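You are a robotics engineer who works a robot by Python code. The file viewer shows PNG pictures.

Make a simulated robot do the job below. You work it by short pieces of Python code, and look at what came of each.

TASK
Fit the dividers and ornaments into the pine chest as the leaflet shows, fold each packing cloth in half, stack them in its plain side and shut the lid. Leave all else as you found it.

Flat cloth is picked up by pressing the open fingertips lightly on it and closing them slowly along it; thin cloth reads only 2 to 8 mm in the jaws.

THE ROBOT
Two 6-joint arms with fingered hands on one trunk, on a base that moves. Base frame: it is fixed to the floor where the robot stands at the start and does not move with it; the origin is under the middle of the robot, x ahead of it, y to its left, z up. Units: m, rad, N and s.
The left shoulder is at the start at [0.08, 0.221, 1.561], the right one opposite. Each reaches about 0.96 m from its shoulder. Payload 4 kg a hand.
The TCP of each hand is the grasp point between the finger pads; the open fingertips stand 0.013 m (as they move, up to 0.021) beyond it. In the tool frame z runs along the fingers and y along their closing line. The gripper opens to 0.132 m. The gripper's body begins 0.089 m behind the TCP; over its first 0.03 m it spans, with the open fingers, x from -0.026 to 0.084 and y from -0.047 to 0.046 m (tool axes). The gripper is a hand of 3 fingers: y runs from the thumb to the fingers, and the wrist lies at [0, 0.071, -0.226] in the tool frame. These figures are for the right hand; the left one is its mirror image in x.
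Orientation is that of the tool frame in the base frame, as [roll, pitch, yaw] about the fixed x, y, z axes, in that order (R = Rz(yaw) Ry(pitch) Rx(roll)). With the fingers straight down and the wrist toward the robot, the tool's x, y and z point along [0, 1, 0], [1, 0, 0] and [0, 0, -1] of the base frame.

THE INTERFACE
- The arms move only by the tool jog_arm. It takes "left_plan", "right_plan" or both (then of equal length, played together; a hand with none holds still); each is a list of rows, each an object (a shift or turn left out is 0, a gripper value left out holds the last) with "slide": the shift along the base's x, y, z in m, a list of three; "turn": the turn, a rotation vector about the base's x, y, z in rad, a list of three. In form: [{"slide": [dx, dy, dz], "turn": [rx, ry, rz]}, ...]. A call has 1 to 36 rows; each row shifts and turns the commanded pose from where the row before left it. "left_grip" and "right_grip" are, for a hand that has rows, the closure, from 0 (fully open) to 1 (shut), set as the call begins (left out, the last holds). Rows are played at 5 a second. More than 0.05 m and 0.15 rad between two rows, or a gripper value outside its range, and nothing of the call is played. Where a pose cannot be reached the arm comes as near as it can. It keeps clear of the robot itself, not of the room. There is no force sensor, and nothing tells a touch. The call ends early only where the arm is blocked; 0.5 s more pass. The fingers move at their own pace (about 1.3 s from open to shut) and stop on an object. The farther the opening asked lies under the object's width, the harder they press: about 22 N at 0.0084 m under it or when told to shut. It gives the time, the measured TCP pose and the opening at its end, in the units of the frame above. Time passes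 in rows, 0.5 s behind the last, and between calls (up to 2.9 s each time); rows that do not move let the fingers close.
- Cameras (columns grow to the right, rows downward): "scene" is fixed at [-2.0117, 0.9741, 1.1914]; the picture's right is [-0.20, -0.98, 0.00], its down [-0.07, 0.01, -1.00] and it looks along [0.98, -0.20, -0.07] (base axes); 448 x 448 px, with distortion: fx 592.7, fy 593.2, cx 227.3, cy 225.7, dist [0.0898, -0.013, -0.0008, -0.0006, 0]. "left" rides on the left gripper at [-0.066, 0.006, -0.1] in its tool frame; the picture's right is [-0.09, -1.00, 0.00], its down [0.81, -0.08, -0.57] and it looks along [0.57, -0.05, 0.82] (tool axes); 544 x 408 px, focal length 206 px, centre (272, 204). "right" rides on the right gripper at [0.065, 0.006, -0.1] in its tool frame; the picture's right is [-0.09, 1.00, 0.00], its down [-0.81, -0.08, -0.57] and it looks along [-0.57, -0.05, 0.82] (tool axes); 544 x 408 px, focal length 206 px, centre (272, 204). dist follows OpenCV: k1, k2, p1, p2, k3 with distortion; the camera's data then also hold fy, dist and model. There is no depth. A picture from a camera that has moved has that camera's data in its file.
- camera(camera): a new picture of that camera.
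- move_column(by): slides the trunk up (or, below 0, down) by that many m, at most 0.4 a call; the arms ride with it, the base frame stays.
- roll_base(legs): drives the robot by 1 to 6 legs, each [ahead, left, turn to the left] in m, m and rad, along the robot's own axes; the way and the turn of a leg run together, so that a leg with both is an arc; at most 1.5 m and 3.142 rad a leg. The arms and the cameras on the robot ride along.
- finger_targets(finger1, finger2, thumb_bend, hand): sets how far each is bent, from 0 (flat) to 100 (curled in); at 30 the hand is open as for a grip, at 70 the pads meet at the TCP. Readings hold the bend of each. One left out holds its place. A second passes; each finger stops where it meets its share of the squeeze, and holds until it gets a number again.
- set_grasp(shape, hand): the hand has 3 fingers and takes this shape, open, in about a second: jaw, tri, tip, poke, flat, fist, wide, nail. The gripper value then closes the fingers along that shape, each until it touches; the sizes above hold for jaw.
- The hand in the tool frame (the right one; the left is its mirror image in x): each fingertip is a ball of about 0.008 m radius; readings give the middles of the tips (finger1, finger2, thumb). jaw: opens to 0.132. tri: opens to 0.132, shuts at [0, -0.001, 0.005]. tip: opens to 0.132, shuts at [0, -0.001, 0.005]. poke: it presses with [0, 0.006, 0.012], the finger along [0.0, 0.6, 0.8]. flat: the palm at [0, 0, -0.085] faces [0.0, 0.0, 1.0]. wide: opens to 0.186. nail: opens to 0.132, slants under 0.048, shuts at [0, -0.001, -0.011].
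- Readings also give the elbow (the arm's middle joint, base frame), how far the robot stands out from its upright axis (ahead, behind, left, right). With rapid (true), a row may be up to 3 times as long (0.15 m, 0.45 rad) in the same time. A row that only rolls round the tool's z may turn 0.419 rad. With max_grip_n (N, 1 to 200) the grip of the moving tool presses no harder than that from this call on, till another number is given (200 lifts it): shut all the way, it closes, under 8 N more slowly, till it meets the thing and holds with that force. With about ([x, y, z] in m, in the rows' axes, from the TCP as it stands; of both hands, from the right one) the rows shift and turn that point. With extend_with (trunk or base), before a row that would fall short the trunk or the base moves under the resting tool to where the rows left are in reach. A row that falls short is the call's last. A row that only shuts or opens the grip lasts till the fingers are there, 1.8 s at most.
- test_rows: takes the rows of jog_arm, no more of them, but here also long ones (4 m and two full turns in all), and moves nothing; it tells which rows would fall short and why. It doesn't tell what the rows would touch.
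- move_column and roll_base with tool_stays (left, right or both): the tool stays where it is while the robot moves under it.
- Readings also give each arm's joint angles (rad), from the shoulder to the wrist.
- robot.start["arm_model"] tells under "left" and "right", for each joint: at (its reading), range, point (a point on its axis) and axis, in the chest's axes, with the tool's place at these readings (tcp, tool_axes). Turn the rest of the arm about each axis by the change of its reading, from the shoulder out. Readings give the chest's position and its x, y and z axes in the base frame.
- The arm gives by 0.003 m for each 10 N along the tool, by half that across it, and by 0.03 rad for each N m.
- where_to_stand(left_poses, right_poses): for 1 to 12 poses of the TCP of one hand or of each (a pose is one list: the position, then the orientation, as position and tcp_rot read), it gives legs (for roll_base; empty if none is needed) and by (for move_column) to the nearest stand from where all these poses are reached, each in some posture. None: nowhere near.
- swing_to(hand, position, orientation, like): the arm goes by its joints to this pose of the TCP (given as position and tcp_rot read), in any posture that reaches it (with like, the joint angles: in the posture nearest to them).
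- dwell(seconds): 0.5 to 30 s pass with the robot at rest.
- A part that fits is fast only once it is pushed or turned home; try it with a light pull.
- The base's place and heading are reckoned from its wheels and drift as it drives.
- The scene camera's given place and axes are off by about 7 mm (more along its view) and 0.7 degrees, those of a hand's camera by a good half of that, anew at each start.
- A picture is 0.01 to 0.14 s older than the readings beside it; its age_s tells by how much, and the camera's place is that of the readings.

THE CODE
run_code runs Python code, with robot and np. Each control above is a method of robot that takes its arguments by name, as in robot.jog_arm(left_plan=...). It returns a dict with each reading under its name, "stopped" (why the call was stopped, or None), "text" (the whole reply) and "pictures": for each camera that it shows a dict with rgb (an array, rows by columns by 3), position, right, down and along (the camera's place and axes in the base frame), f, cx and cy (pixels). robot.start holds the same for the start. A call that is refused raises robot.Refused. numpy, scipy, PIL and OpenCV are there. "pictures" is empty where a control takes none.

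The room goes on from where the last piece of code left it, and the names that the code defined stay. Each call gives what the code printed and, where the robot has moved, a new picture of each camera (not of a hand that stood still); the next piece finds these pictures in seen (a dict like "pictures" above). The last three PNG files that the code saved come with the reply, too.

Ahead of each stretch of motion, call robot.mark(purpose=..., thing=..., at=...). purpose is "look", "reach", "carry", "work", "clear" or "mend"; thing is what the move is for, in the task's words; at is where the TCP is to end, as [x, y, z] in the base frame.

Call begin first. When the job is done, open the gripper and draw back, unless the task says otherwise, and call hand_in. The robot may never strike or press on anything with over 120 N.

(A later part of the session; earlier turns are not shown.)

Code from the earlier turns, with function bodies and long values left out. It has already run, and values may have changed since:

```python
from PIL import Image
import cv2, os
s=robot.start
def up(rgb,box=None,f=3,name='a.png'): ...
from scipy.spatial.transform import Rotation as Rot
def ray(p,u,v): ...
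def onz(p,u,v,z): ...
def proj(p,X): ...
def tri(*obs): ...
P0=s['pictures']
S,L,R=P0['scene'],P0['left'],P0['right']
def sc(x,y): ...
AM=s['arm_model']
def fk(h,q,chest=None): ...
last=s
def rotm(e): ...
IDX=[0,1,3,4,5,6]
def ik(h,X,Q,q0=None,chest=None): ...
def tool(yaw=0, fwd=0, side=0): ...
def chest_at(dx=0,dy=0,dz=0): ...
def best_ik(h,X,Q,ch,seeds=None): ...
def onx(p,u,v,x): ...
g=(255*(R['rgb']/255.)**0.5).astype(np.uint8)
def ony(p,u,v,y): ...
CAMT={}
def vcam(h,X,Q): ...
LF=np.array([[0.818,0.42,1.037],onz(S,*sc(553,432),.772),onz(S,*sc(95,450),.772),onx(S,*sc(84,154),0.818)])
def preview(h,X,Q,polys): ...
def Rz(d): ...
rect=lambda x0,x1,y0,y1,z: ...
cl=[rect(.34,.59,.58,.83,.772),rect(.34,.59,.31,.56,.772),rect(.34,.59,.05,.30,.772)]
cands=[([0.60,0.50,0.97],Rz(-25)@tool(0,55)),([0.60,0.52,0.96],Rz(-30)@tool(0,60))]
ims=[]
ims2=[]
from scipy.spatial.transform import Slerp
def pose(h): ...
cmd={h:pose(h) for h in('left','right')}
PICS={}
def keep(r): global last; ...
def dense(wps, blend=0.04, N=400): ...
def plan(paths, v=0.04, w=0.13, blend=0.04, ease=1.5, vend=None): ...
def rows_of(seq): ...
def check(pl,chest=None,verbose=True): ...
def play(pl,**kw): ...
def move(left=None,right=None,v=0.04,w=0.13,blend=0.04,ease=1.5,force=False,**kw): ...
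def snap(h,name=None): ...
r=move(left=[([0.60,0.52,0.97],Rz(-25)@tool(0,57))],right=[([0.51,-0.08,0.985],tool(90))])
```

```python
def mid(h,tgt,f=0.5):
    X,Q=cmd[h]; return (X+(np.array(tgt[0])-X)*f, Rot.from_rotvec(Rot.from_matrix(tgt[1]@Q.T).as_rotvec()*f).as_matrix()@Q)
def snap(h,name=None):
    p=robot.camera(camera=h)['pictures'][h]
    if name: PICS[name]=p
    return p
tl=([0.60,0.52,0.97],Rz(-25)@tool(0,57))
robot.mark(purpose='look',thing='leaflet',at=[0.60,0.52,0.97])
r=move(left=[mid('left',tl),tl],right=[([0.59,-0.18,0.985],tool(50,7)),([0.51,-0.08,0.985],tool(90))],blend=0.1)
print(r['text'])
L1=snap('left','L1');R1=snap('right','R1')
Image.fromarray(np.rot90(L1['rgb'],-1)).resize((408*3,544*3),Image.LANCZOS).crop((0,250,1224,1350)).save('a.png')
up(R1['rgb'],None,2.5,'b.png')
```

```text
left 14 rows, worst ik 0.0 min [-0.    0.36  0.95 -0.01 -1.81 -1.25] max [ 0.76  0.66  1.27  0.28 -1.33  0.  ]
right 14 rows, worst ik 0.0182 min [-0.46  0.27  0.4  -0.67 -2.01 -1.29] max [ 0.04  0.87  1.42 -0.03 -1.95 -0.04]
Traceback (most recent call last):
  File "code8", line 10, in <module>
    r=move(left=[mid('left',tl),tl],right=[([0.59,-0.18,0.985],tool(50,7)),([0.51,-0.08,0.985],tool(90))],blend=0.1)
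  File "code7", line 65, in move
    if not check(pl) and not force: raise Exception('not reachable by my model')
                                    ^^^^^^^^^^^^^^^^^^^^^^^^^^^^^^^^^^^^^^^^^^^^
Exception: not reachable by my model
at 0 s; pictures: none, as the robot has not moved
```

```python
pl=plan(dict(left=[mid('left',tl),tl],right=[([0.59,-0.18,0.98],tool(50,7)),([0.52,-0.08,0.98],tool(90))]),blend=0.1)
q=np.array(last['right_joint angles'])
for X,Q in pl['right']:
    q,e=ik('right',X,Q,q); print(X,q.round(2),round(e,4))
t=robot.test_rows(left_plan=rows_of(pl['left']),right_plan=rows_of(pl['right'])); print(t['text'])
```

```text
[ 0.6362 -0.2454  0.9857] [ 0.04  0.87  0.    0.4  -0.03 -1.97 -0.04] 0.0
[ 0.6339 -0.2421  0.9854] [ 0.03  0.83  0.    0.48 -0.05 -2.   -0.08] 0.0
[ 0.6278 -0.2335  0.9847] [-0.    0.8   0.    0.54 -0.12 -2.01 -0.17] 0.0054
[ 0.6212 -0.2241  0.9838] [-0.03  0.75  0.    0.61 -0.19 -2.01 -0.27] 0.0109
[ 0.6145 -0.2147  0.983 ] [-0.06  0.69  0.    0.71 -0.26 -2.01 -0.38] 0.0148
[ 0.6076 -0.205   0.9822] [-0.09  0.62  0.    0.84 -0.33 -2.01 -0.49] 0.0159
[ 0.6003 -0.1945  0.9816] [-0.12  0.54  0.    0.98 -0.4  -2.01 -0.6 ] 0.0136
[ 0.5926 -0.1836  0.981 ] [-0.16  0.47  0.    1.1  -0.45 -2.01 -0.71] 0.0081
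[ 0.5835 -0.1707  0.9806] [-0.2   0.42  0.    1.19 -0.5  -2.01 -0.81] 0.0018
[ 0.5726 -0.1551  0.9802] [-0.24  0.39  0.    1.23 -0.55 -2.   -0.91] 0.0
[ 0.5607 -0.1381  0.98  ] [-0.29  0.37  0.    1.27 -0.58 -1.99 -1.  ] 0.0
[ 0.5482 -0.1202  0.98  ] [-0.34  0.34  0.    1.3  -0.61 -1.97 -1.09] 0.0
[ 0.5356 -0.1022  0.98  ] [-0.39  0.32  0.    1.34 -0.64 -1.95 -1.17] 0.0
[ 0.524  -0.0857  0.98  ] [-0.43  0.3   0.    1.36 -0.66 -1.93 -1.25] 0.0
[ 0.52 -0.08  0.98] [-0.45  0.29  0.    1.37 -0.67 -1.93 -1.28] 0.0
right hand would fall short: row 2, 3, 4, 5, 6, 7, 8, 9, 10, 11, 12, 13 (row 2: joint 5 at its end (1 is at the shoulder); short by 0.012 m and 0.122 rad; another posture of the arm reaches the last pose; with extend_with the robot looks for a place from which the rows are in reach)
left fingertips at the last pose, as now bent (base frame): [[0.634, 0.49, 1.03], [0.644, 0.512, 1.03], [0.565, 0.536, 0.906]]
right fingertips at the last pose, as now bent (base frame): [[0.505, -0.006, 0.977], [0.529, -0.006, 0.977], [0.517, -0.155, 0.978]]
at 0 s; pictures: scene
```

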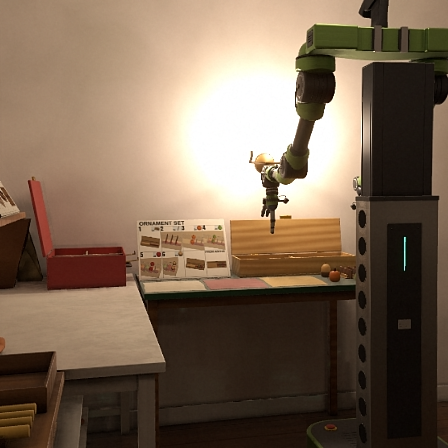

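```python
for h in AM: AM[h]['range'][5]=[-1.92,1.92]
pl=plan(dict(left=[mid('left',tl,.25),mid('left',tl,.6),tl],right=[([0.625,-0.215,0.975],tool(12,14)),([0.56,-0.15,0.965],tool(55,14)),([0.49,-0.08,0.965],tool(90,4))]),blend=0.1)
check(pl)
t=robot.test_rows(left_plan=rows_of(pl['left']),right_plan=rows_of(pl['right'])); print(t['text'], t.keys())
if 'fall short' not in t['text']:
    robot.mark(purpose='look',thing='leaflet',at=[0.60,0.52,0.97])
    r=play(pl); print(r['text'])
    L1=snap('left','L1');R1=snap('right','R1')
    Image.fromarray(np.rot90(L1['rgb'],-1)).resize((408*3,544*3),Image.LANCZOS).crop((0,250,1224,1350)).save('a.png')
    up(R1['rgb'],None,2.5,'b.png')
```

```text
left 15 rows, worst ik 0.0 min [-0.    0.36  0.95 -0.01 -1.81 -1.25] max [ 0.76  0.66  1.27  0.28 -1.33  0.  ]
right 15 rows, worst ik 0.0246 min [-0.49  0.18  0.3  -0.68 -1.92 -1.2 ] max [ 0.04  0.92  1.48 -0.03 -1.9  -0.04]
right hand would fall short: row 1, 2, 3, 4, 5, 6, 7, 8, 9, 10, 11, 12, 13, 14 (row 1: joint 5 at its end (1 is at the shoulder); short by 0.003 m and 0.035 rad; another posture of the arm reaches the last pose; with extend_with the robot looks for a place from which the rows are in reach)
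left fingertips at the last pose, as now bent (base frame): [[0.633, 0.49, 1.03], [0.644, 0.512, 1.03], [0.564, 0.536, 0.906]]
right fingertips at the last pose, as now bent (base frame): [[0.476, -0.006, 0.961], [0.499, -0.006, 0.963], [0.487, -0.155, 0.963]] dict_keys(['stopped', 'text', 'right hand would fall short', 'left fingertips at the last pose, as now bent (base frame)', 'right fingertips at the last pose, as now bent (base frame)', 'pictures'])
at 0 s; pictures: scene
```

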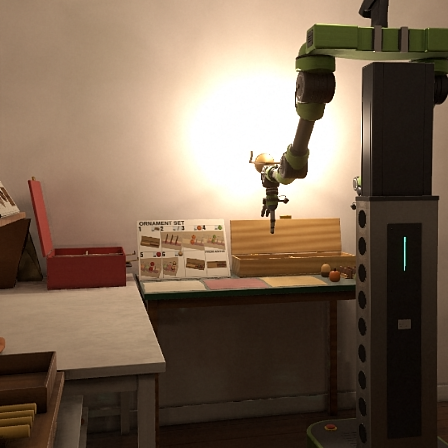

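```python
q0=np.array(last['right_joint angles']); 
tr=(np.array([0.495,-0.08,0.96]),tool(90,3))
q1,e=ik('right',*tr,[0,.3,0,1.3,-.7,-1.8,-1.3]); print(q1,e)
pl=plan(dict(left=[tl]))
n=len(pl['left'])-1
X0,Q0,_=fk('right',q0); dX=cmd['right'][0]-X0; dQ=Rot.from_matrix(cmd['right'][1]@Q0.T).as_rotvec()
seq=[cmd['right']]
for i in range(1,n+1):
    t=i/n; t2=.5*t+.5*(3*t*t-2*t**3); q=q0+(q1-q0)*t2; q[5]=-1.90+(q1[5]+1.90)*t2
    X,Q,_=fk('right',q); seq.append((X+dX*(1-t),Rot.from_rotvec(dQ*(1-t)).as_matrix()@Q))
pl['right']=seq
for (X,Q),rw in zip(seq[1:],rows_of(seq)): print(X,round(np.linalg.norm(rw['slide']),3),round(np.linalg.norm(rw['turn']),3))
t=robot.test_rows(left_plan=rows_of(pl['left']),right_plan=rows_of(pl['right'])); print(t['text'])
```

```text
[-0.4831  0.1996  0.      1.4373 -0.6675 -1.8893 -1.202 ] 1.0475426633080105e-11
[ 0.6624 -0.2299  0.973 ] 0.033 0.18
[ 0.6565 -0.2076  0.966 ] 0.024 0.146
[ 0.6458 -0.182   0.959 ] 0.029 0.174
[ 0.6297 -0.1557  0.9531] 0.031 0.192
[ 0.6086 -0.1314  0.9491] 0.032 0.199
[ 0.5838 -0.1113  0.9476] 0.032 0.195
[ 0.5576 -0.0965  0.9486] 0.03 0.183
[ 0.5326 -0.087   0.9516] 0.027 0.161
[ 0.511  -0.082   0.9559] 0.023 0.131
[ 0.495 -0.08   0.96 ] 0.017 0.094
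every row is in reach
left fingertips at the last pose, as now bent (base frame): [[0.634, 0.491, 1.03], [0.644, 0.512, 1.03], [0.565, 0.536, 0.906]]
right fingertips at the last pose, as now bent (base frame): [[0.48, -0.006, 0.956], [0.504, -0.006, 0.958], [0.492, -0.155, 0.958]]
at 0 s; pictures: scene
```

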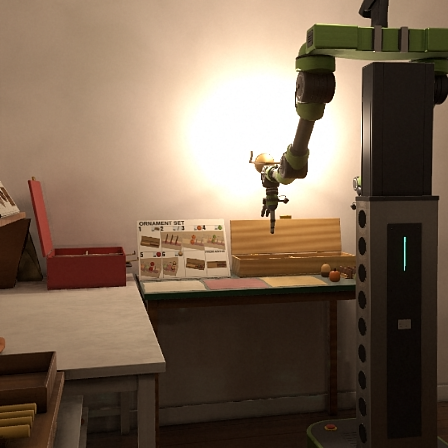

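```python
pl=plan(dict(left=[tl]),v=0.026,w=0.09)
n=len(pl['left'])-1
seq=[cmd['right']]
for i in range(1,n+1):
    t=i/n; t2=.5*t+.5*(3*t*t-2*t**3); q=q0+(q1-q0)*t2; q[5]=-1.90+(q1[5]+1.90)*t2
    if i==1: q[5]=-1.925
    X,Q,_=fk('right',q); seq.append((X+dX*(1-t),Rot.from_rotvec(dQ*(1-t)).as_matrix()@Q))
pl['right']=seq
mxr=max(np.linalg.norm(rw['turn']) for rw in rows_of(seq)); print(n,mxr)
t=robot.test_rows(left_plan=rows_of(pl['left']),right_plan=rows_of(pl['right'])); print(t['text'])
if 'fall short' not in t['text'] and mxr<.15:
    robot.mark(purpose='look',thing='leaflet',at=[0.60,0.52,0.97])
    r=play(pl); print(r['text'])
    L1=snap('left','L1');R1=snap('right','R1')
    Image.fromarray(np.rot90(L1['rgb'],-1)).resize((408*3,544*3),Image.LANCZOS).crop((0,250,1224,1350)).save('a.png')
    up(R1['rgb'],None,2.5,'b.png')
```

```text
15 0.13238236844313706
every row is in reach
left fingertips at the last pose, as now bent (base frame): [[0.633, 0.49, 1.03], [0.644, 0.512, 1.03], [0.565, 0.536, 0.906]]
right fingertips at the last pose, as now bent (base frame): [[0.481, -0.006, 0.956], [0.505, -0.006, 0.957], [0.493, -0.155, 0.958]]
left at [0.5987 0.5192 0.9707] err mm [-1.3 -0.8  0.7] rot err [-0.003 -0.     0.001] w 0.1318
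right at [ 0.4925 -0.0793  0.9615] err mm [-2.5  0.7  1.5] rot err [-0.     0.001 -0.004] w 0.1318
clock: 4.4
left_position: [0.5987, 0.5192, 0.9707]
left_tcp_rot: [2.145, 0.003, 1.135]
left_grip_width: 0.1318
left_shape: jaw
left_bend: [30.0, 30.0, 30.0]
left_fingertips: [[-0.0123, 0.0733, 0.0047], [0.0122, 0.0741, 0.0045], [-0.0003, -0.0751, 0.0034]]
left_joint angles: [0.761, 0.426, 0.0, 1.021, 0.286, -1.344, -1.246]
left_elbow: [0.217, 0.351, 1.235]
right_position: [0.4925, -0.0793, 0.9615]
right_tcp_rot: [3.142, 0.051, 3.138]
right_grip_width: 0.1318
right_shape: jaw
right_bend: [30.0, 30.0, 30.0]
right_fingertips: [[0.0121, 0.0734, 0.0048], [-0.0128, 0.0742, 0.0045], [-0.0001, -0.0747, 0.0041]]
right_joint angles: [-0.487, 0.187, 0.0, 1.461, -0.667, -1.902, -1.204]
right_elbow: [0.175, -0.171, 1.199]
left joints allow a turn about the tool's z of: [1.396, -0.873]
right joints allow a turn about the tool's z of: [0.175, -1.745]
trunk travel left (down, up): [-0.813, 0.027]
robot x, y, heading: [-0.0017, 0.0027, -0.003]
stands out: [0.66, 0.29, 0.64, 0.32]
chest position: [0.0035, 0.002, 1.5605]
chest axes: [[1.0, 0.0, -0.0022], [0.0, 1.0, -0.0013], [0.0022, 0.0013, 1.0]]
at 4 s; pictures: scene, right, left, a.png, b.png
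```

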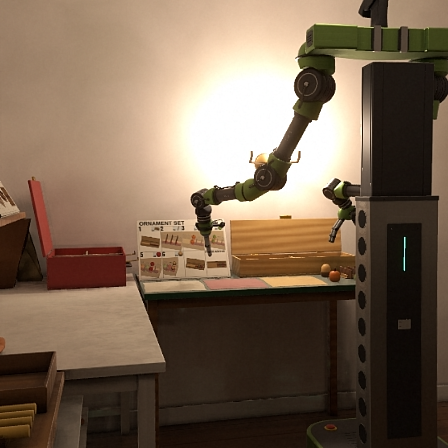

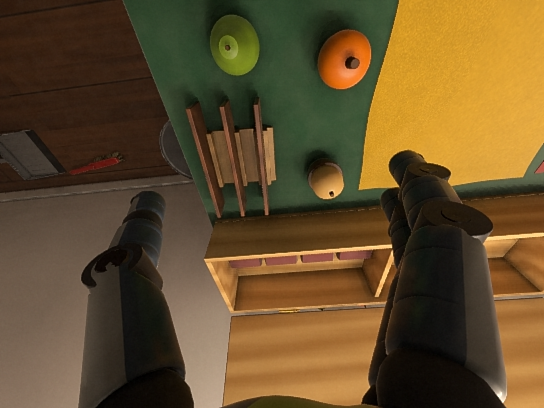

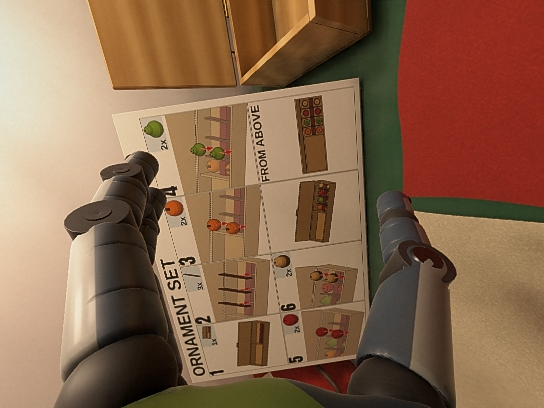

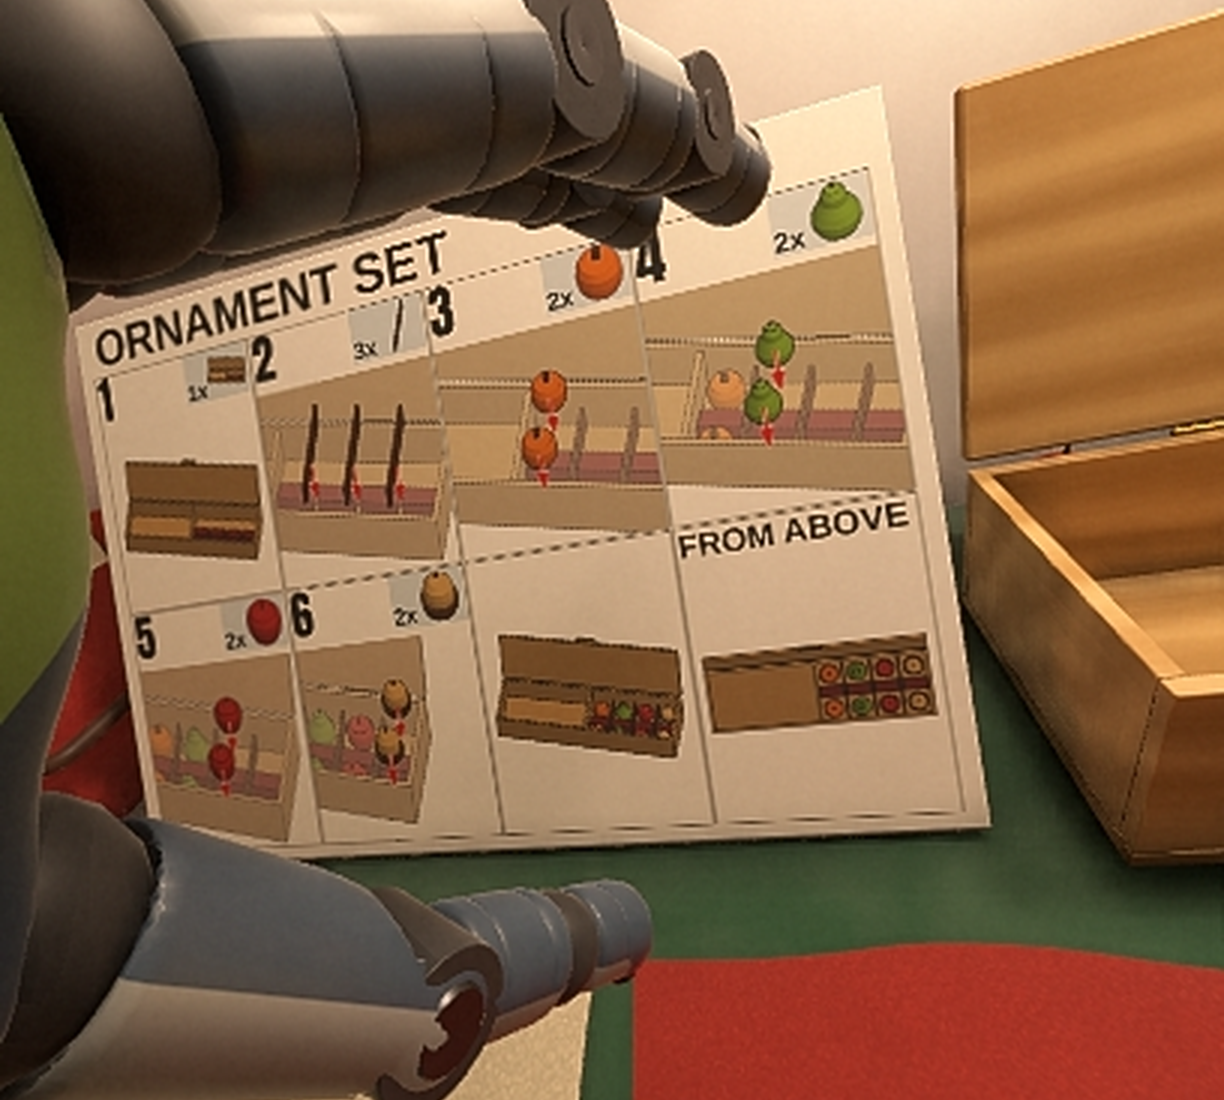

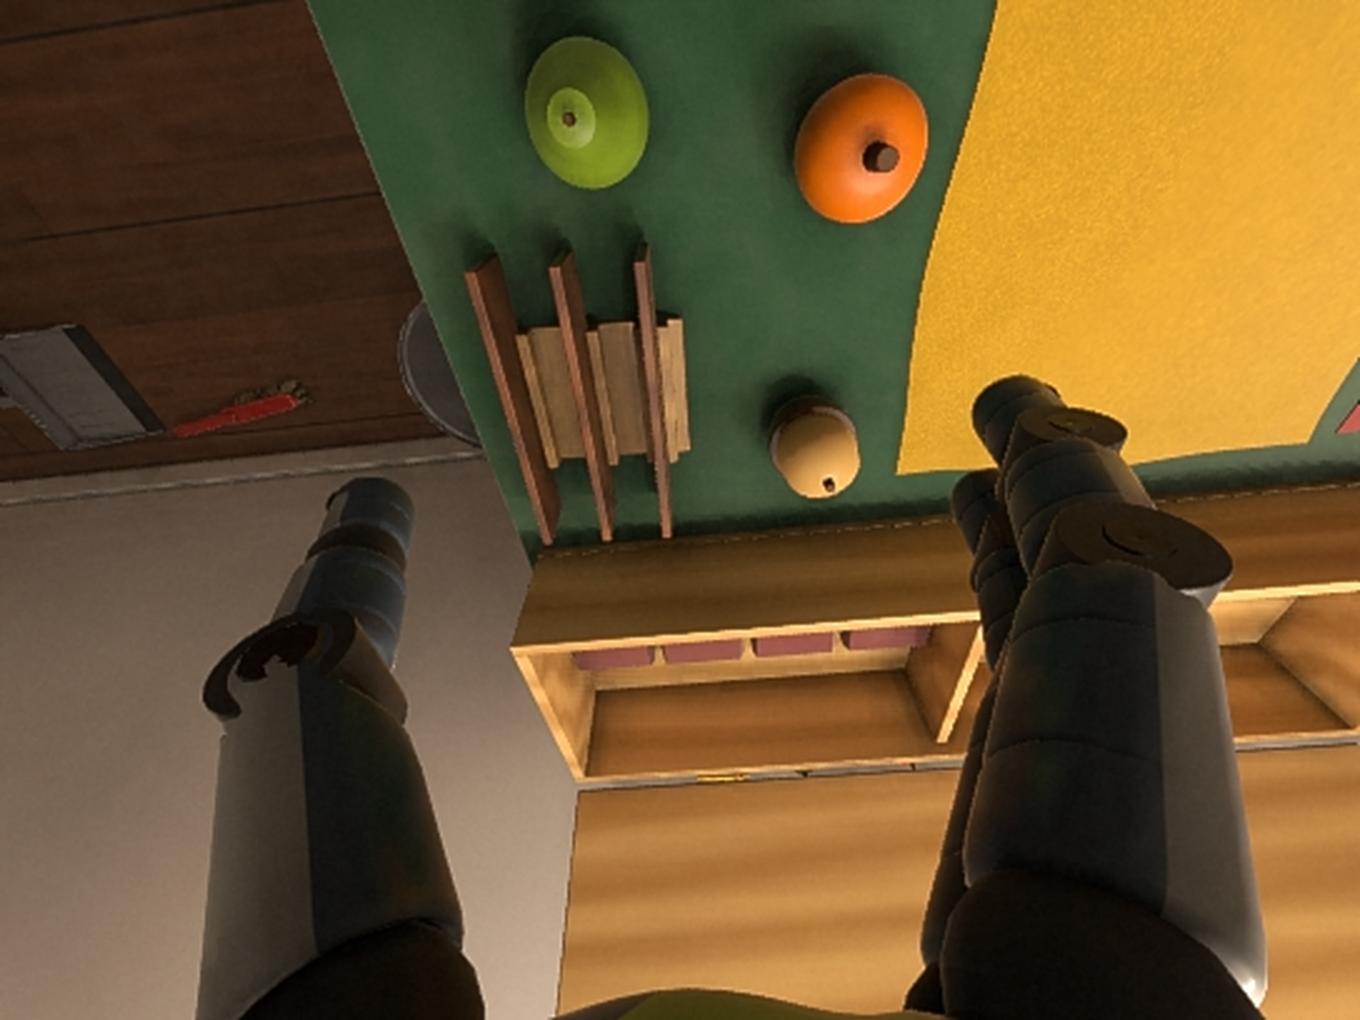

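```python
def avg(h,n=6,name=None):
    ps=[robot.camera(camera=h)['pictures'][h] for _ in range(n)]
    p=dict(ps[-1]); p['rgb']=np.mean([q['rgb'] for q in ps],0).round().astype(np.uint8)
    if name: PICS[name]=p
    return p
def gam(a,g=.6): return (255*(a/255.)**g).astype(np.uint8)
R1=avg('right',6,'R1'); L1=avg('left',6,'L1'); S1=avg('scene',6,'S1')
a=Image.fromarray(gam(R1['rgb'][235:330,200:544])).resize((344*4,95*4),Image.LANCZOS)
b=Image.fromarray(gam(np.rot90(L['rgb'][0:260,245:290],-1))).resize((260*5,45*5),Image.LANCZOS)
c=Image.fromarray(gam(np.rot90(L1['rgb'][0:100,215:260],-1))).resize((100*8,45*8),Image.LANCZOS)
im=Image.new('RGB',(1376,380+225+360)); im.paste(a,(0,0)); im.paste(b,(0,380)); im.paste(c,(0,605)); im.save('a.png')
Image.fromarray(np.rot90(L1['rgb'][85:250,280:350],-1)).resize((165*8,70*8),Image.LANCZOS).save('b.png')
up(gam(S1['rgb']),(0,150,240,448),4,'c.png')
```

```text
at 4 s; pictures: a.png, b.png, c.png
```

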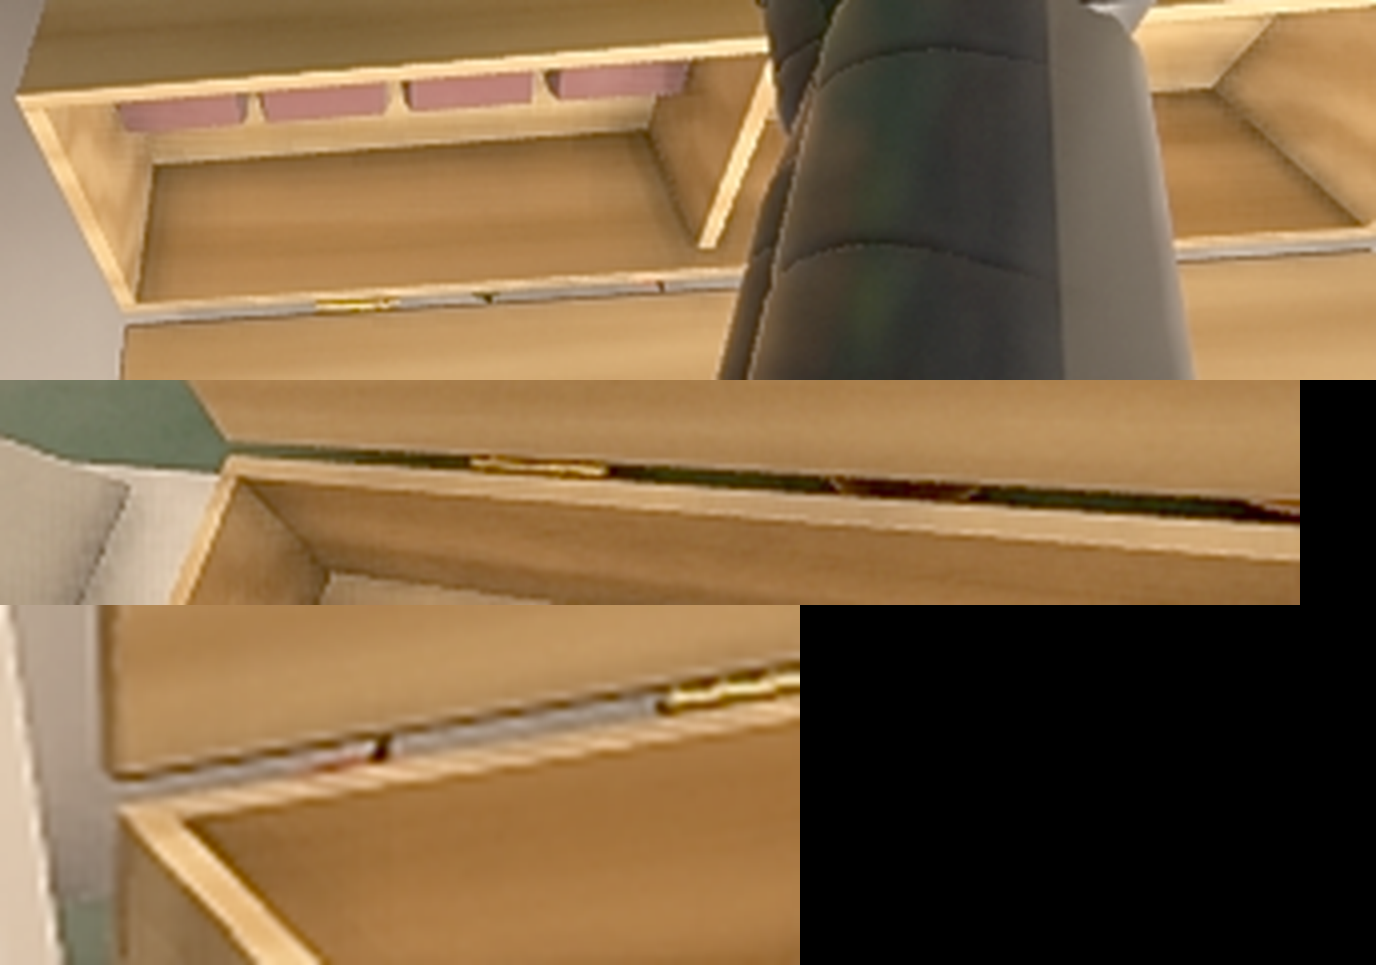

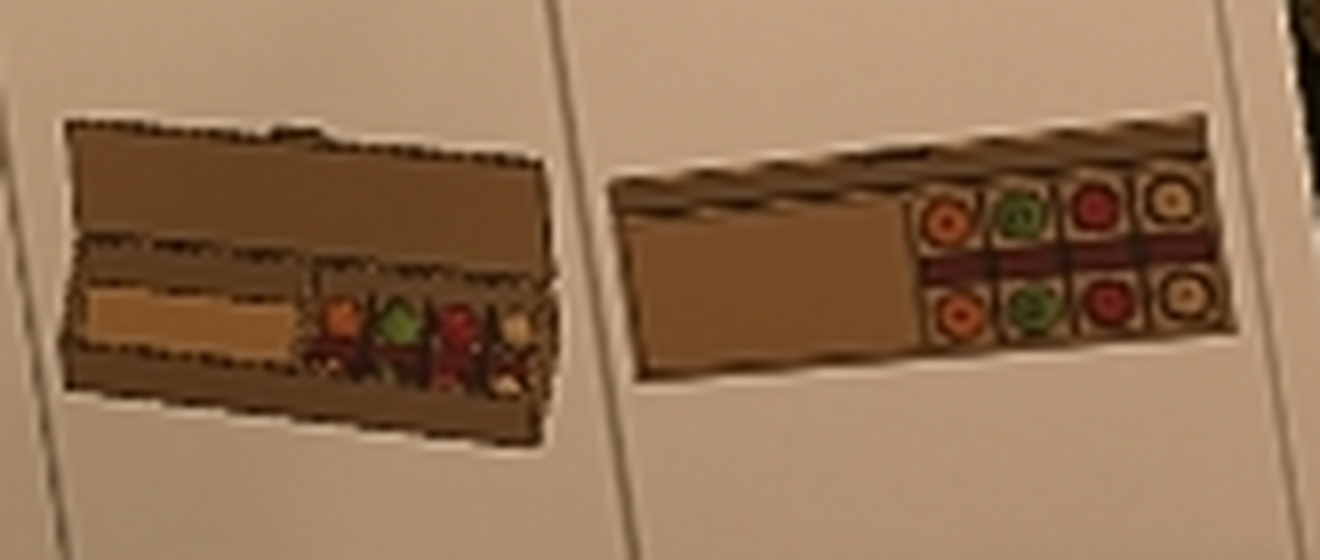

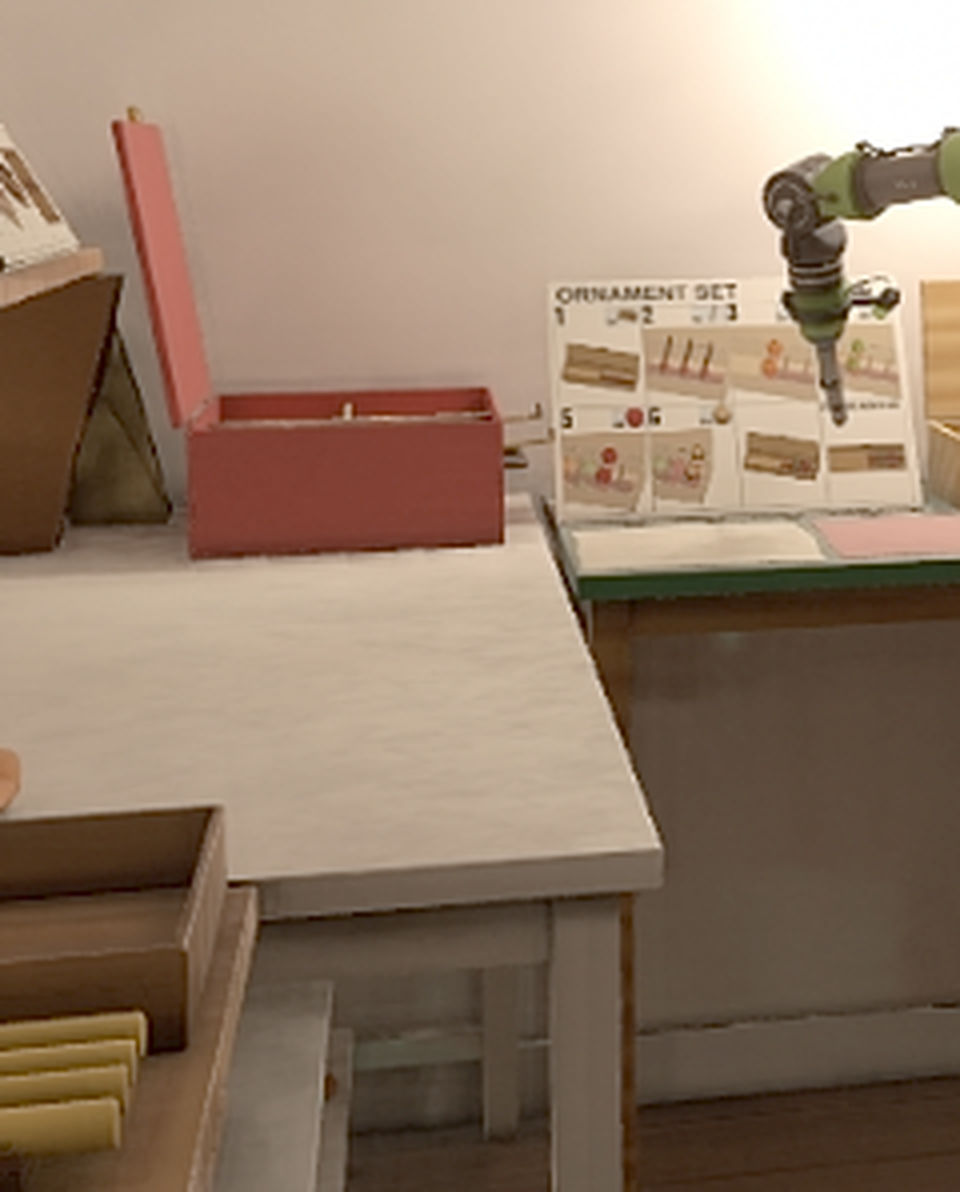

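```python
from PIL import ImageDraw
PICS['L0']=L;PICS['R0']=R;PICS['S0']=S
def tiles(items,name='a.png',r=12,f=10,g=.7,cols=5):
    # items: (pic,u,v,label); shows a zoomed tile centred on the guess with a cross (pixel centre convention: u,v index of pixel centre+0.5)
    W=2*r*f; im=Image.new('RGB',(W*min(cols,len(items)),W*((len(items)+cols-1)//cols)))
    for i,(p,u,v,lab) in enumerate(items):
        t=Image.fromarray(gam(p['rgb'],g)).transform((W,W),Image.EXTENT,(u-r,v-r,u+r,v+r),Image.BICUBIC)
        d=ImageDraw.Draw(t)
        for k in(-1,1):
            d.line([(W/2+k*4,W/2),(W/2+k*14,W/2)],fill=(0,255,255)); d.line([(W/2,W/2+k*4),(W/2,W/2+k*14)],fill=(0,255,255))
        d.text((2,2),f'{lab} {u:.1f},{v:.1f}',fill=(255,255,255)); d.rectangle([0,0,W-1,W-1],outline=0)
        im.paste(t,(W*(i%cols),W*(i//cols)))
    im.save(name)
print('FR',tri((R,733/2.5,196/2.5),(R1,511/2.5,648/2.5)))
print('BR',tri((R,1232/2.5,134/2.5),(R1,580/2.5,784/2.5)))
print('lid br',tri((R,1260/2.5,130/2.5),(R1,581/2.5,791/2.5)))
def l1(x,y): return ((y+250)/3,408-x/3)
print('FL',tri((L,714/2,507/2),(L1,*l1(1159,681))))
print('BL',tri((L,522/2,430/2),(L1,*l1(967,468))))
print('lid tl',tri((L,327/2,549/2),(L1,*l1(961,93))))
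print('yellow fl',tri((L,815/2,385/2),(R1,1308/2.5,442/2.5)))
print('div3 near',tri((R,256/2.5,160/2.5),(R1,467/2.5,271/2.5)))
print('div3 far',tri((R,624/2.5,138/2.5),(R1,543/2.5,545/2.5)))
print('wall-floor',onz(R,340,110,0),onz(R,327,300,0),onz(R1,10/2.5,482/2.5,0),onz(R1,430/2.5,436/2.5,0))
print('bucket',onz(R,293,113,0),onz(R,300,122,0.27))
print('table back',onz(R,1320/2.5,138/2.5,.772), onz(L,472/2,480/2,.772), onz(L1,*l1(955,508),.772))
for nm,p,u,v in (('stemA',R1,200+487/4,235+298/4),('stemB',R1,200+661/4,235+287/4),('stemL',L1,215+(748-605)/8,100-380/8)):
    print(nm,[onx(p,u,v,x).round(3) for x in (.88,.9,.92)])
for xx in (830,980,1250): print('L0 gap',[onz(L,245+(487-380)/5,260-xx/5,z).round(3) for z in (.80,.82)])
```

```text
FR (array([ 0.6603, -0.196 ,  0.8685]), [[0.4, -1.1], [-0.6, -0.1]])
BR (array([ 0.8287, -0.1925,  0.8698]), [[2.7, -2.8], [-0.9, -0.4]])
lid br (array([ 0.8349, -0.1923,  0.8724]), [[2.4, -2.4], [-0.8, -0.4]])
FL (array([0.6587, 0.3825, 0.8666]), [[-2.1, 0.6], [2.5, -3.4]])
BL (array([0.8246, 0.3847, 0.8669]), [[-0.7, 0.4], [0.7, -0.6]])
lid tl (array([0.8602, 0.3826, 1.0355]), [[1.1, -1.1], [-1.3, 0.4]])
yellow fl (array([0.6214, 0.3007, 0.7803]), [[-0.5, -1.0], [1.5, -0.4]])
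div3 near (array([ 0.4669, -0.168 ,  0.8254]), [[0.1, -1.3], [-1.2, -0.4]])
div3 far (array([ 0.6201, -0.1751,  0.8256]), [[0.2, -0.7], [-0.4, -0.1]])
wall-floor [ 0.9521 -0.414   0.    ] [ 0.9911 -2.104   0.    ] [ 0.9919 -1.7916  0.    ] [ 0.9673 -0.7076  0.    ]
bucket [ 0.724  -0.4066  0.    ] [ 0.7289 -0.3845  0.27  ]
table back [ 0.9554 -0.2061  0.772 ] [0.9502 0.5959 0.772 ] [0.9525 0.3502 0.772 ]
stemA [array([ 0.88 , -0.01 ,  0.848]), array([ 0.9  , -0.007,  0.839]), array([ 0.92 , -0.004,  0.829])]
stemB [array([0.88 , 0.082, 0.846]), array([0.9  , 0.088, 0.837]), array([0.92 , 0.095, 0.828])]
stemL [array([0.88 , 0.313, 0.842]), array([0.9  , 0.304, 0.832]), array([0.92 , 0.294, 0.823])]
L0 gap [array([0.867, 0.202, 0.8  ]), array([0.856, 0.199, 0.82 ])]
L0 gap [array([0.871, 0.162, 0.8  ]), array([0.859, 0.162, 0.82 ])]
L0 gap [array([0.876, 0.103, 0.8  ]), array([0.864, 0.106, 0.82 ])]
at 4 s; pictures: none, as the robot has not moved
```

```python
def crop(p,box,f=6,name='a.png',g=.75,pts=None,lines=None,grid=10):
    u0,v0,u1,v1=box
    t=Image.fromarray(gam(p['rgb'],g)).transform((int((u1-u0)*f),int((v1-v0)*f)),Image.EXTENT,box,Image.BICUBIC)
    d=ImageDraw.Draw(t)
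    if grid:
        for u in range(-(-u0//grid)*grid,u1,grid):
            d.line([((u-u0)*f,0),((u-u0)*f,6)],fill=(0,255,255)); d.text(((u-u0)*f+2,6),str(u),fill=(0,255,255))
        for v in range(-(-v0//grid)*grid,v1,grid):
            d.line([(0,(v-v0)*f),(6,(v-v0)*f)],fill=(0,255,255)); d.text((8,(v-v0)*f-5),str(v),fill=(0,255,255))
    for X in (pts if pts is not None else []):
        u,v=proj(p,np.array(X,float))[0]; x,y=(u-u0)*f,(v-v0)*f; d.ellipse([x-2,y-2,x+2,y+2],outline=(0,255,255))
    for pl in (lines or []):
        pl=np.array(pl,float); uv=proj(p,pl); d.line([((u-u0)*f,(v-v0)*f) for u,v in uv],fill=(0,255,255),width=1)
    if name: t.save(name)
    return t
crop(R1,(175,85,295,225),8,'a.png')
crop(R,(70,0,420,90),4,'b.png')
crop(R1,(195,235,405,325),7,'c.png')
```

```text
at 4 s; pictures: a.png, b.png, c.png
```

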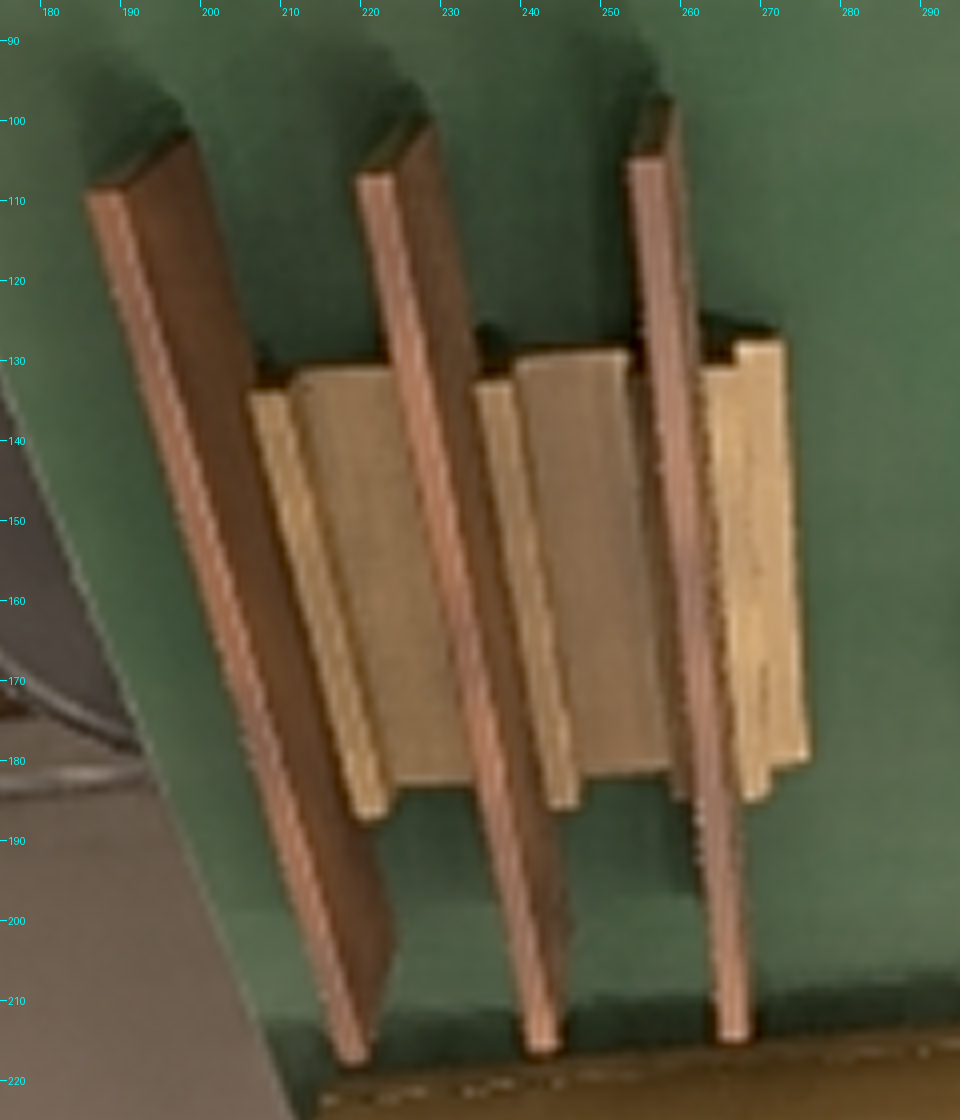

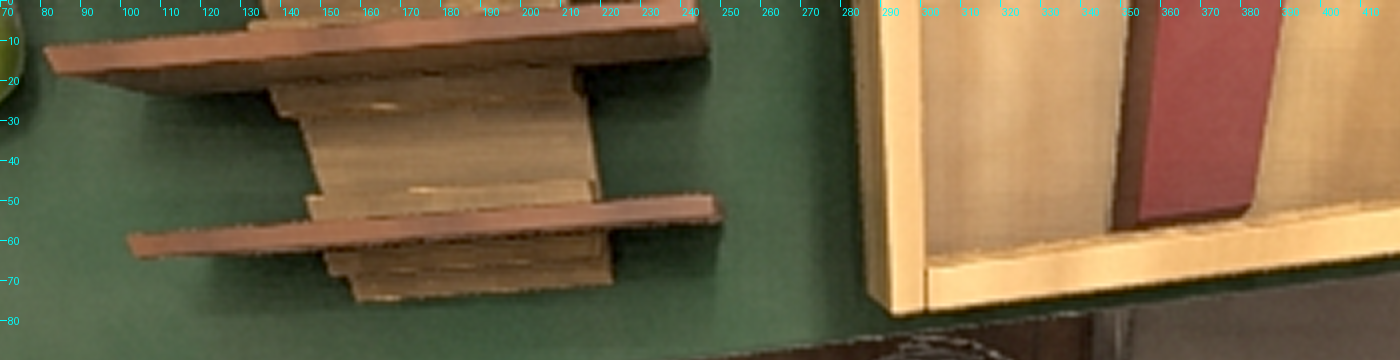

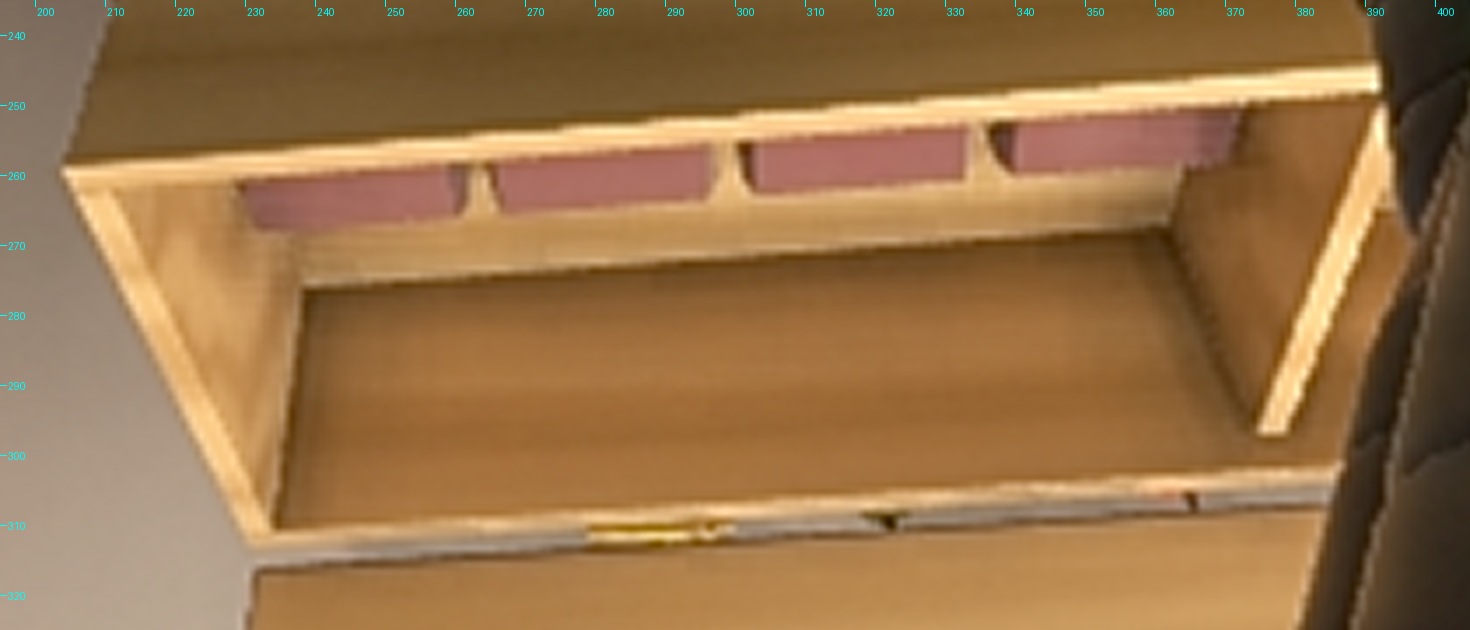

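```python
A=lambda x,y:(R1,175+x/8,85+y/8); B=lambda x,y:(R,70+x/4,y/4); C=lambda x,y:(R1,195+x/7,235+y/7)
for n,o in {'d3 near top c':(A(105,190),B(131,246)),'d3 far top c':(A(355,1064),B(714,208)),'d2 near top c':(A(374,175),B(49,59)),'d2 far top c':(A(543,1053),B(700,10)),
 'd2 near bot R':(A(410,112),B(150,92)),'d2 far bot':(A(552,945),B(709,56)),'d3 far bot':(A(383,945),B(722,222)),
 'FR':(C(62,168),B(892,316)),'FR in':(C(108,185),B(929,267)),'rail far top':(C(252,231),B(1252,203)),'BR':(C(251,549),(R,1232/2.5,134/2.5)),'BR in':(C(274,528),(R,1218/2.5,111/2.5)),'table corner':((R,158/2.5,279/2.5),)*2}.items():
    if n!='table corner': print(n,*tri(*o))
for n,o in {'d1 near':A(647,158),'d1 far':A(735,1043),'d2 near':A(374,175),'d2 far':A(543,1053),'d3 near':A(105,190),'d3 far':A(355,1064)}.items(): print(n,onz(*o,0.8255))
print('thick',onz(*A(628,158),.8255),onz(*A(665,158),.8255))
for z in(.80,.805,.81,.815): print('rail',z,[onz(*C(x,y),z).round(4) for x,y in((252,231),(465,215),(500,214),(708,200),(751,195),(965,180),(1012,173),(1235,166))])
print('rail R0',[onz(*B(x,y),.81).round(4) for x,y in((1138,219),(1252,203))],[onz(*B(1113,230),z).round(4) for z in(.785,.79)])
print('floor back',[onx(*C(x,y),.8205).round(4) for x,y in((303,290),(1166,226))], 'partition top',[onx(*C(x,y),.8205).round(4) for x,y in((1258,433),(1285,433))])
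# fingertips as seen
X,Q=pose('right'); tp=[X+Q@np.array(t) for t in last['right_fingertips']]
t=crop(R1,(90,130,510,408),3,None,pts=tp); d=ImageDraw.Draw(t)
for c in tp:
    dirs=np.random.randn(600,3); dirs/=np.linalg.norm(dirs,axis=1)[:,None]
    uv=proj(R1,c+.008*dirs); hull=cv2.convexHull(uv.astype(np.float32))[:,0]
    d.line([((u-90)*3,(v-130)*3) for u,v in np.r_[hull,hull[:1]]],fill=(255,0,255))
t.save('a.png')
```

```text
d3 near top c [ 0.4677 -0.1664  0.8248] [[-0.6, -0.2], [0.1, -0.7]]
d3 far top c [ 0.6196 -0.172   0.8262] [[-0.7, -0.2], [0.3, -1.3]]
d2 near top c [ 0.4692 -0.1306  0.8255] [[-0.5, -0.2], [-0.0, -0.6]]
d2 far top c [ 0.6217 -0.1363  0.8249] [[-0.2, -0.1], [0.1, -0.6]]
d2 near bot R [ 0.4684 -0.1322  0.7897] [[-0.7, -0.2], [0.0, -0.9]]
d2 far bot [ 0.6205 -0.1388  0.7927] [[-0.8, -0.3], [0.4, -1.8]]
d3 far bot [ 0.6185 -0.1738  0.7908] [[-1.1, -0.3], [0.4, -1.8]]
FR [ 0.66   -0.1966  0.8683] [[-0.5, -0.1], [0.3, -0.9]]
FR in [ 0.6682 -0.1888  0.8672] [[-0.1, -0.0], [0.1, -0.1]]
rail far top [ 0.7578 -0.1849  0.8169] [[0.2, 0.1], [-0.2, 0.4]]
BR [ 0.8276 -0.1934  0.8703] [[-0.4, -0.2], [1.3, -1.3]]
BR in [ 0.8225 -0.1865  0.8672] [[-0.5, -0.3], [1.5, -1.6]]
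d1 near [ 0.4708 -0.0945  0.8255]
d1 far [ 0.6225 -0.0999  0.8255]
d2 near [ 0.4694 -0.1301  0.8255]
d2 far [ 0.6215 -0.1358  0.8255]
d3 near [ 0.4678 -0.1655  0.8255]
d3 far [ 0.6207 -0.1714  0.8255]
thick [ 0.4706 -0.097   0.8255] [ 0.471  -0.0922  0.8255]
rail 0.8 [array([ 0.7812, -0.193 ,  0.8   ]), array([ 0.7797, -0.1291,  0.8   ]), array([ 0.7803, -0.1188,  0.8   ]), array([ 0.7797, -0.0578,  0.8   ]), array([ 0.7785, -0.0453,  0.8   ]), array([0.7777, 0.016 , 0.8   ]), array([0.7757, 0.0291, 0.8   ]), array([0.7788, 0.0921, 0.8   ])]
rail 0.805 [array([ 0.7742, -0.1906,  0.805 ]), array([ 0.7728, -0.128 ,  0.805 ]), array([ 0.7733, -0.1179,  0.805 ]), array([ 0.7727, -0.0581,  0.805 ]), array([ 0.7716, -0.0459,  0.805 ]), array([0.7707, 0.0142, 0.805 ]), array([0.7689, 0.0271, 0.805 ]), array([0.7719, 0.0888, 0.805 ])]
rail 0.81 [array([ 0.7672, -0.1883,  0.81  ]), array([ 0.7658, -0.1269,  0.81  ]), array([ 0.7664, -0.117 ,  0.81  ]), array([ 0.7658, -0.0584,  0.81  ]), array([ 0.7647, -0.0464,  0.81  ]), array([0.7638, 0.0125, 0.81  ]), array([0.762 , 0.0251, 0.81  ]), array([0.765 , 0.0856, 0.81  ])]
rail 0.815 [array([ 0.7603, -0.186 ,  0.815 ]), array([ 0.7589, -0.1258,  0.815 ]), array([ 0.7594, -0.1162,  0.815 ]), array([ 0.7588, -0.0587,  0.815 ]), array([ 0.7578, -0.047 ,  0.815 ]), array([0.7569, 0.0107, 0.815 ]), array([0.7551, 0.0231, 0.815 ]), array([0.758 , 0.0824, 0.815 ])]
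rail R0 [array([ 0.7311, -0.1854,  0.81  ]), array([ 0.7609, -0.1847,  0.81  ])] [array([ 0.7322, -0.1878,  0.785 ]), array([ 0.7307, -0.1877,  0.79  ])]
floor back [array([ 0.8205, -0.186 ,  0.7949]), array([0.8205, 0.0831, 0.7903])] partition top [array([0.8205, 0.0852, 0.8562]), array([0.8205, 0.0923, 0.8566])]
at 4 s; pictures: a.png
```

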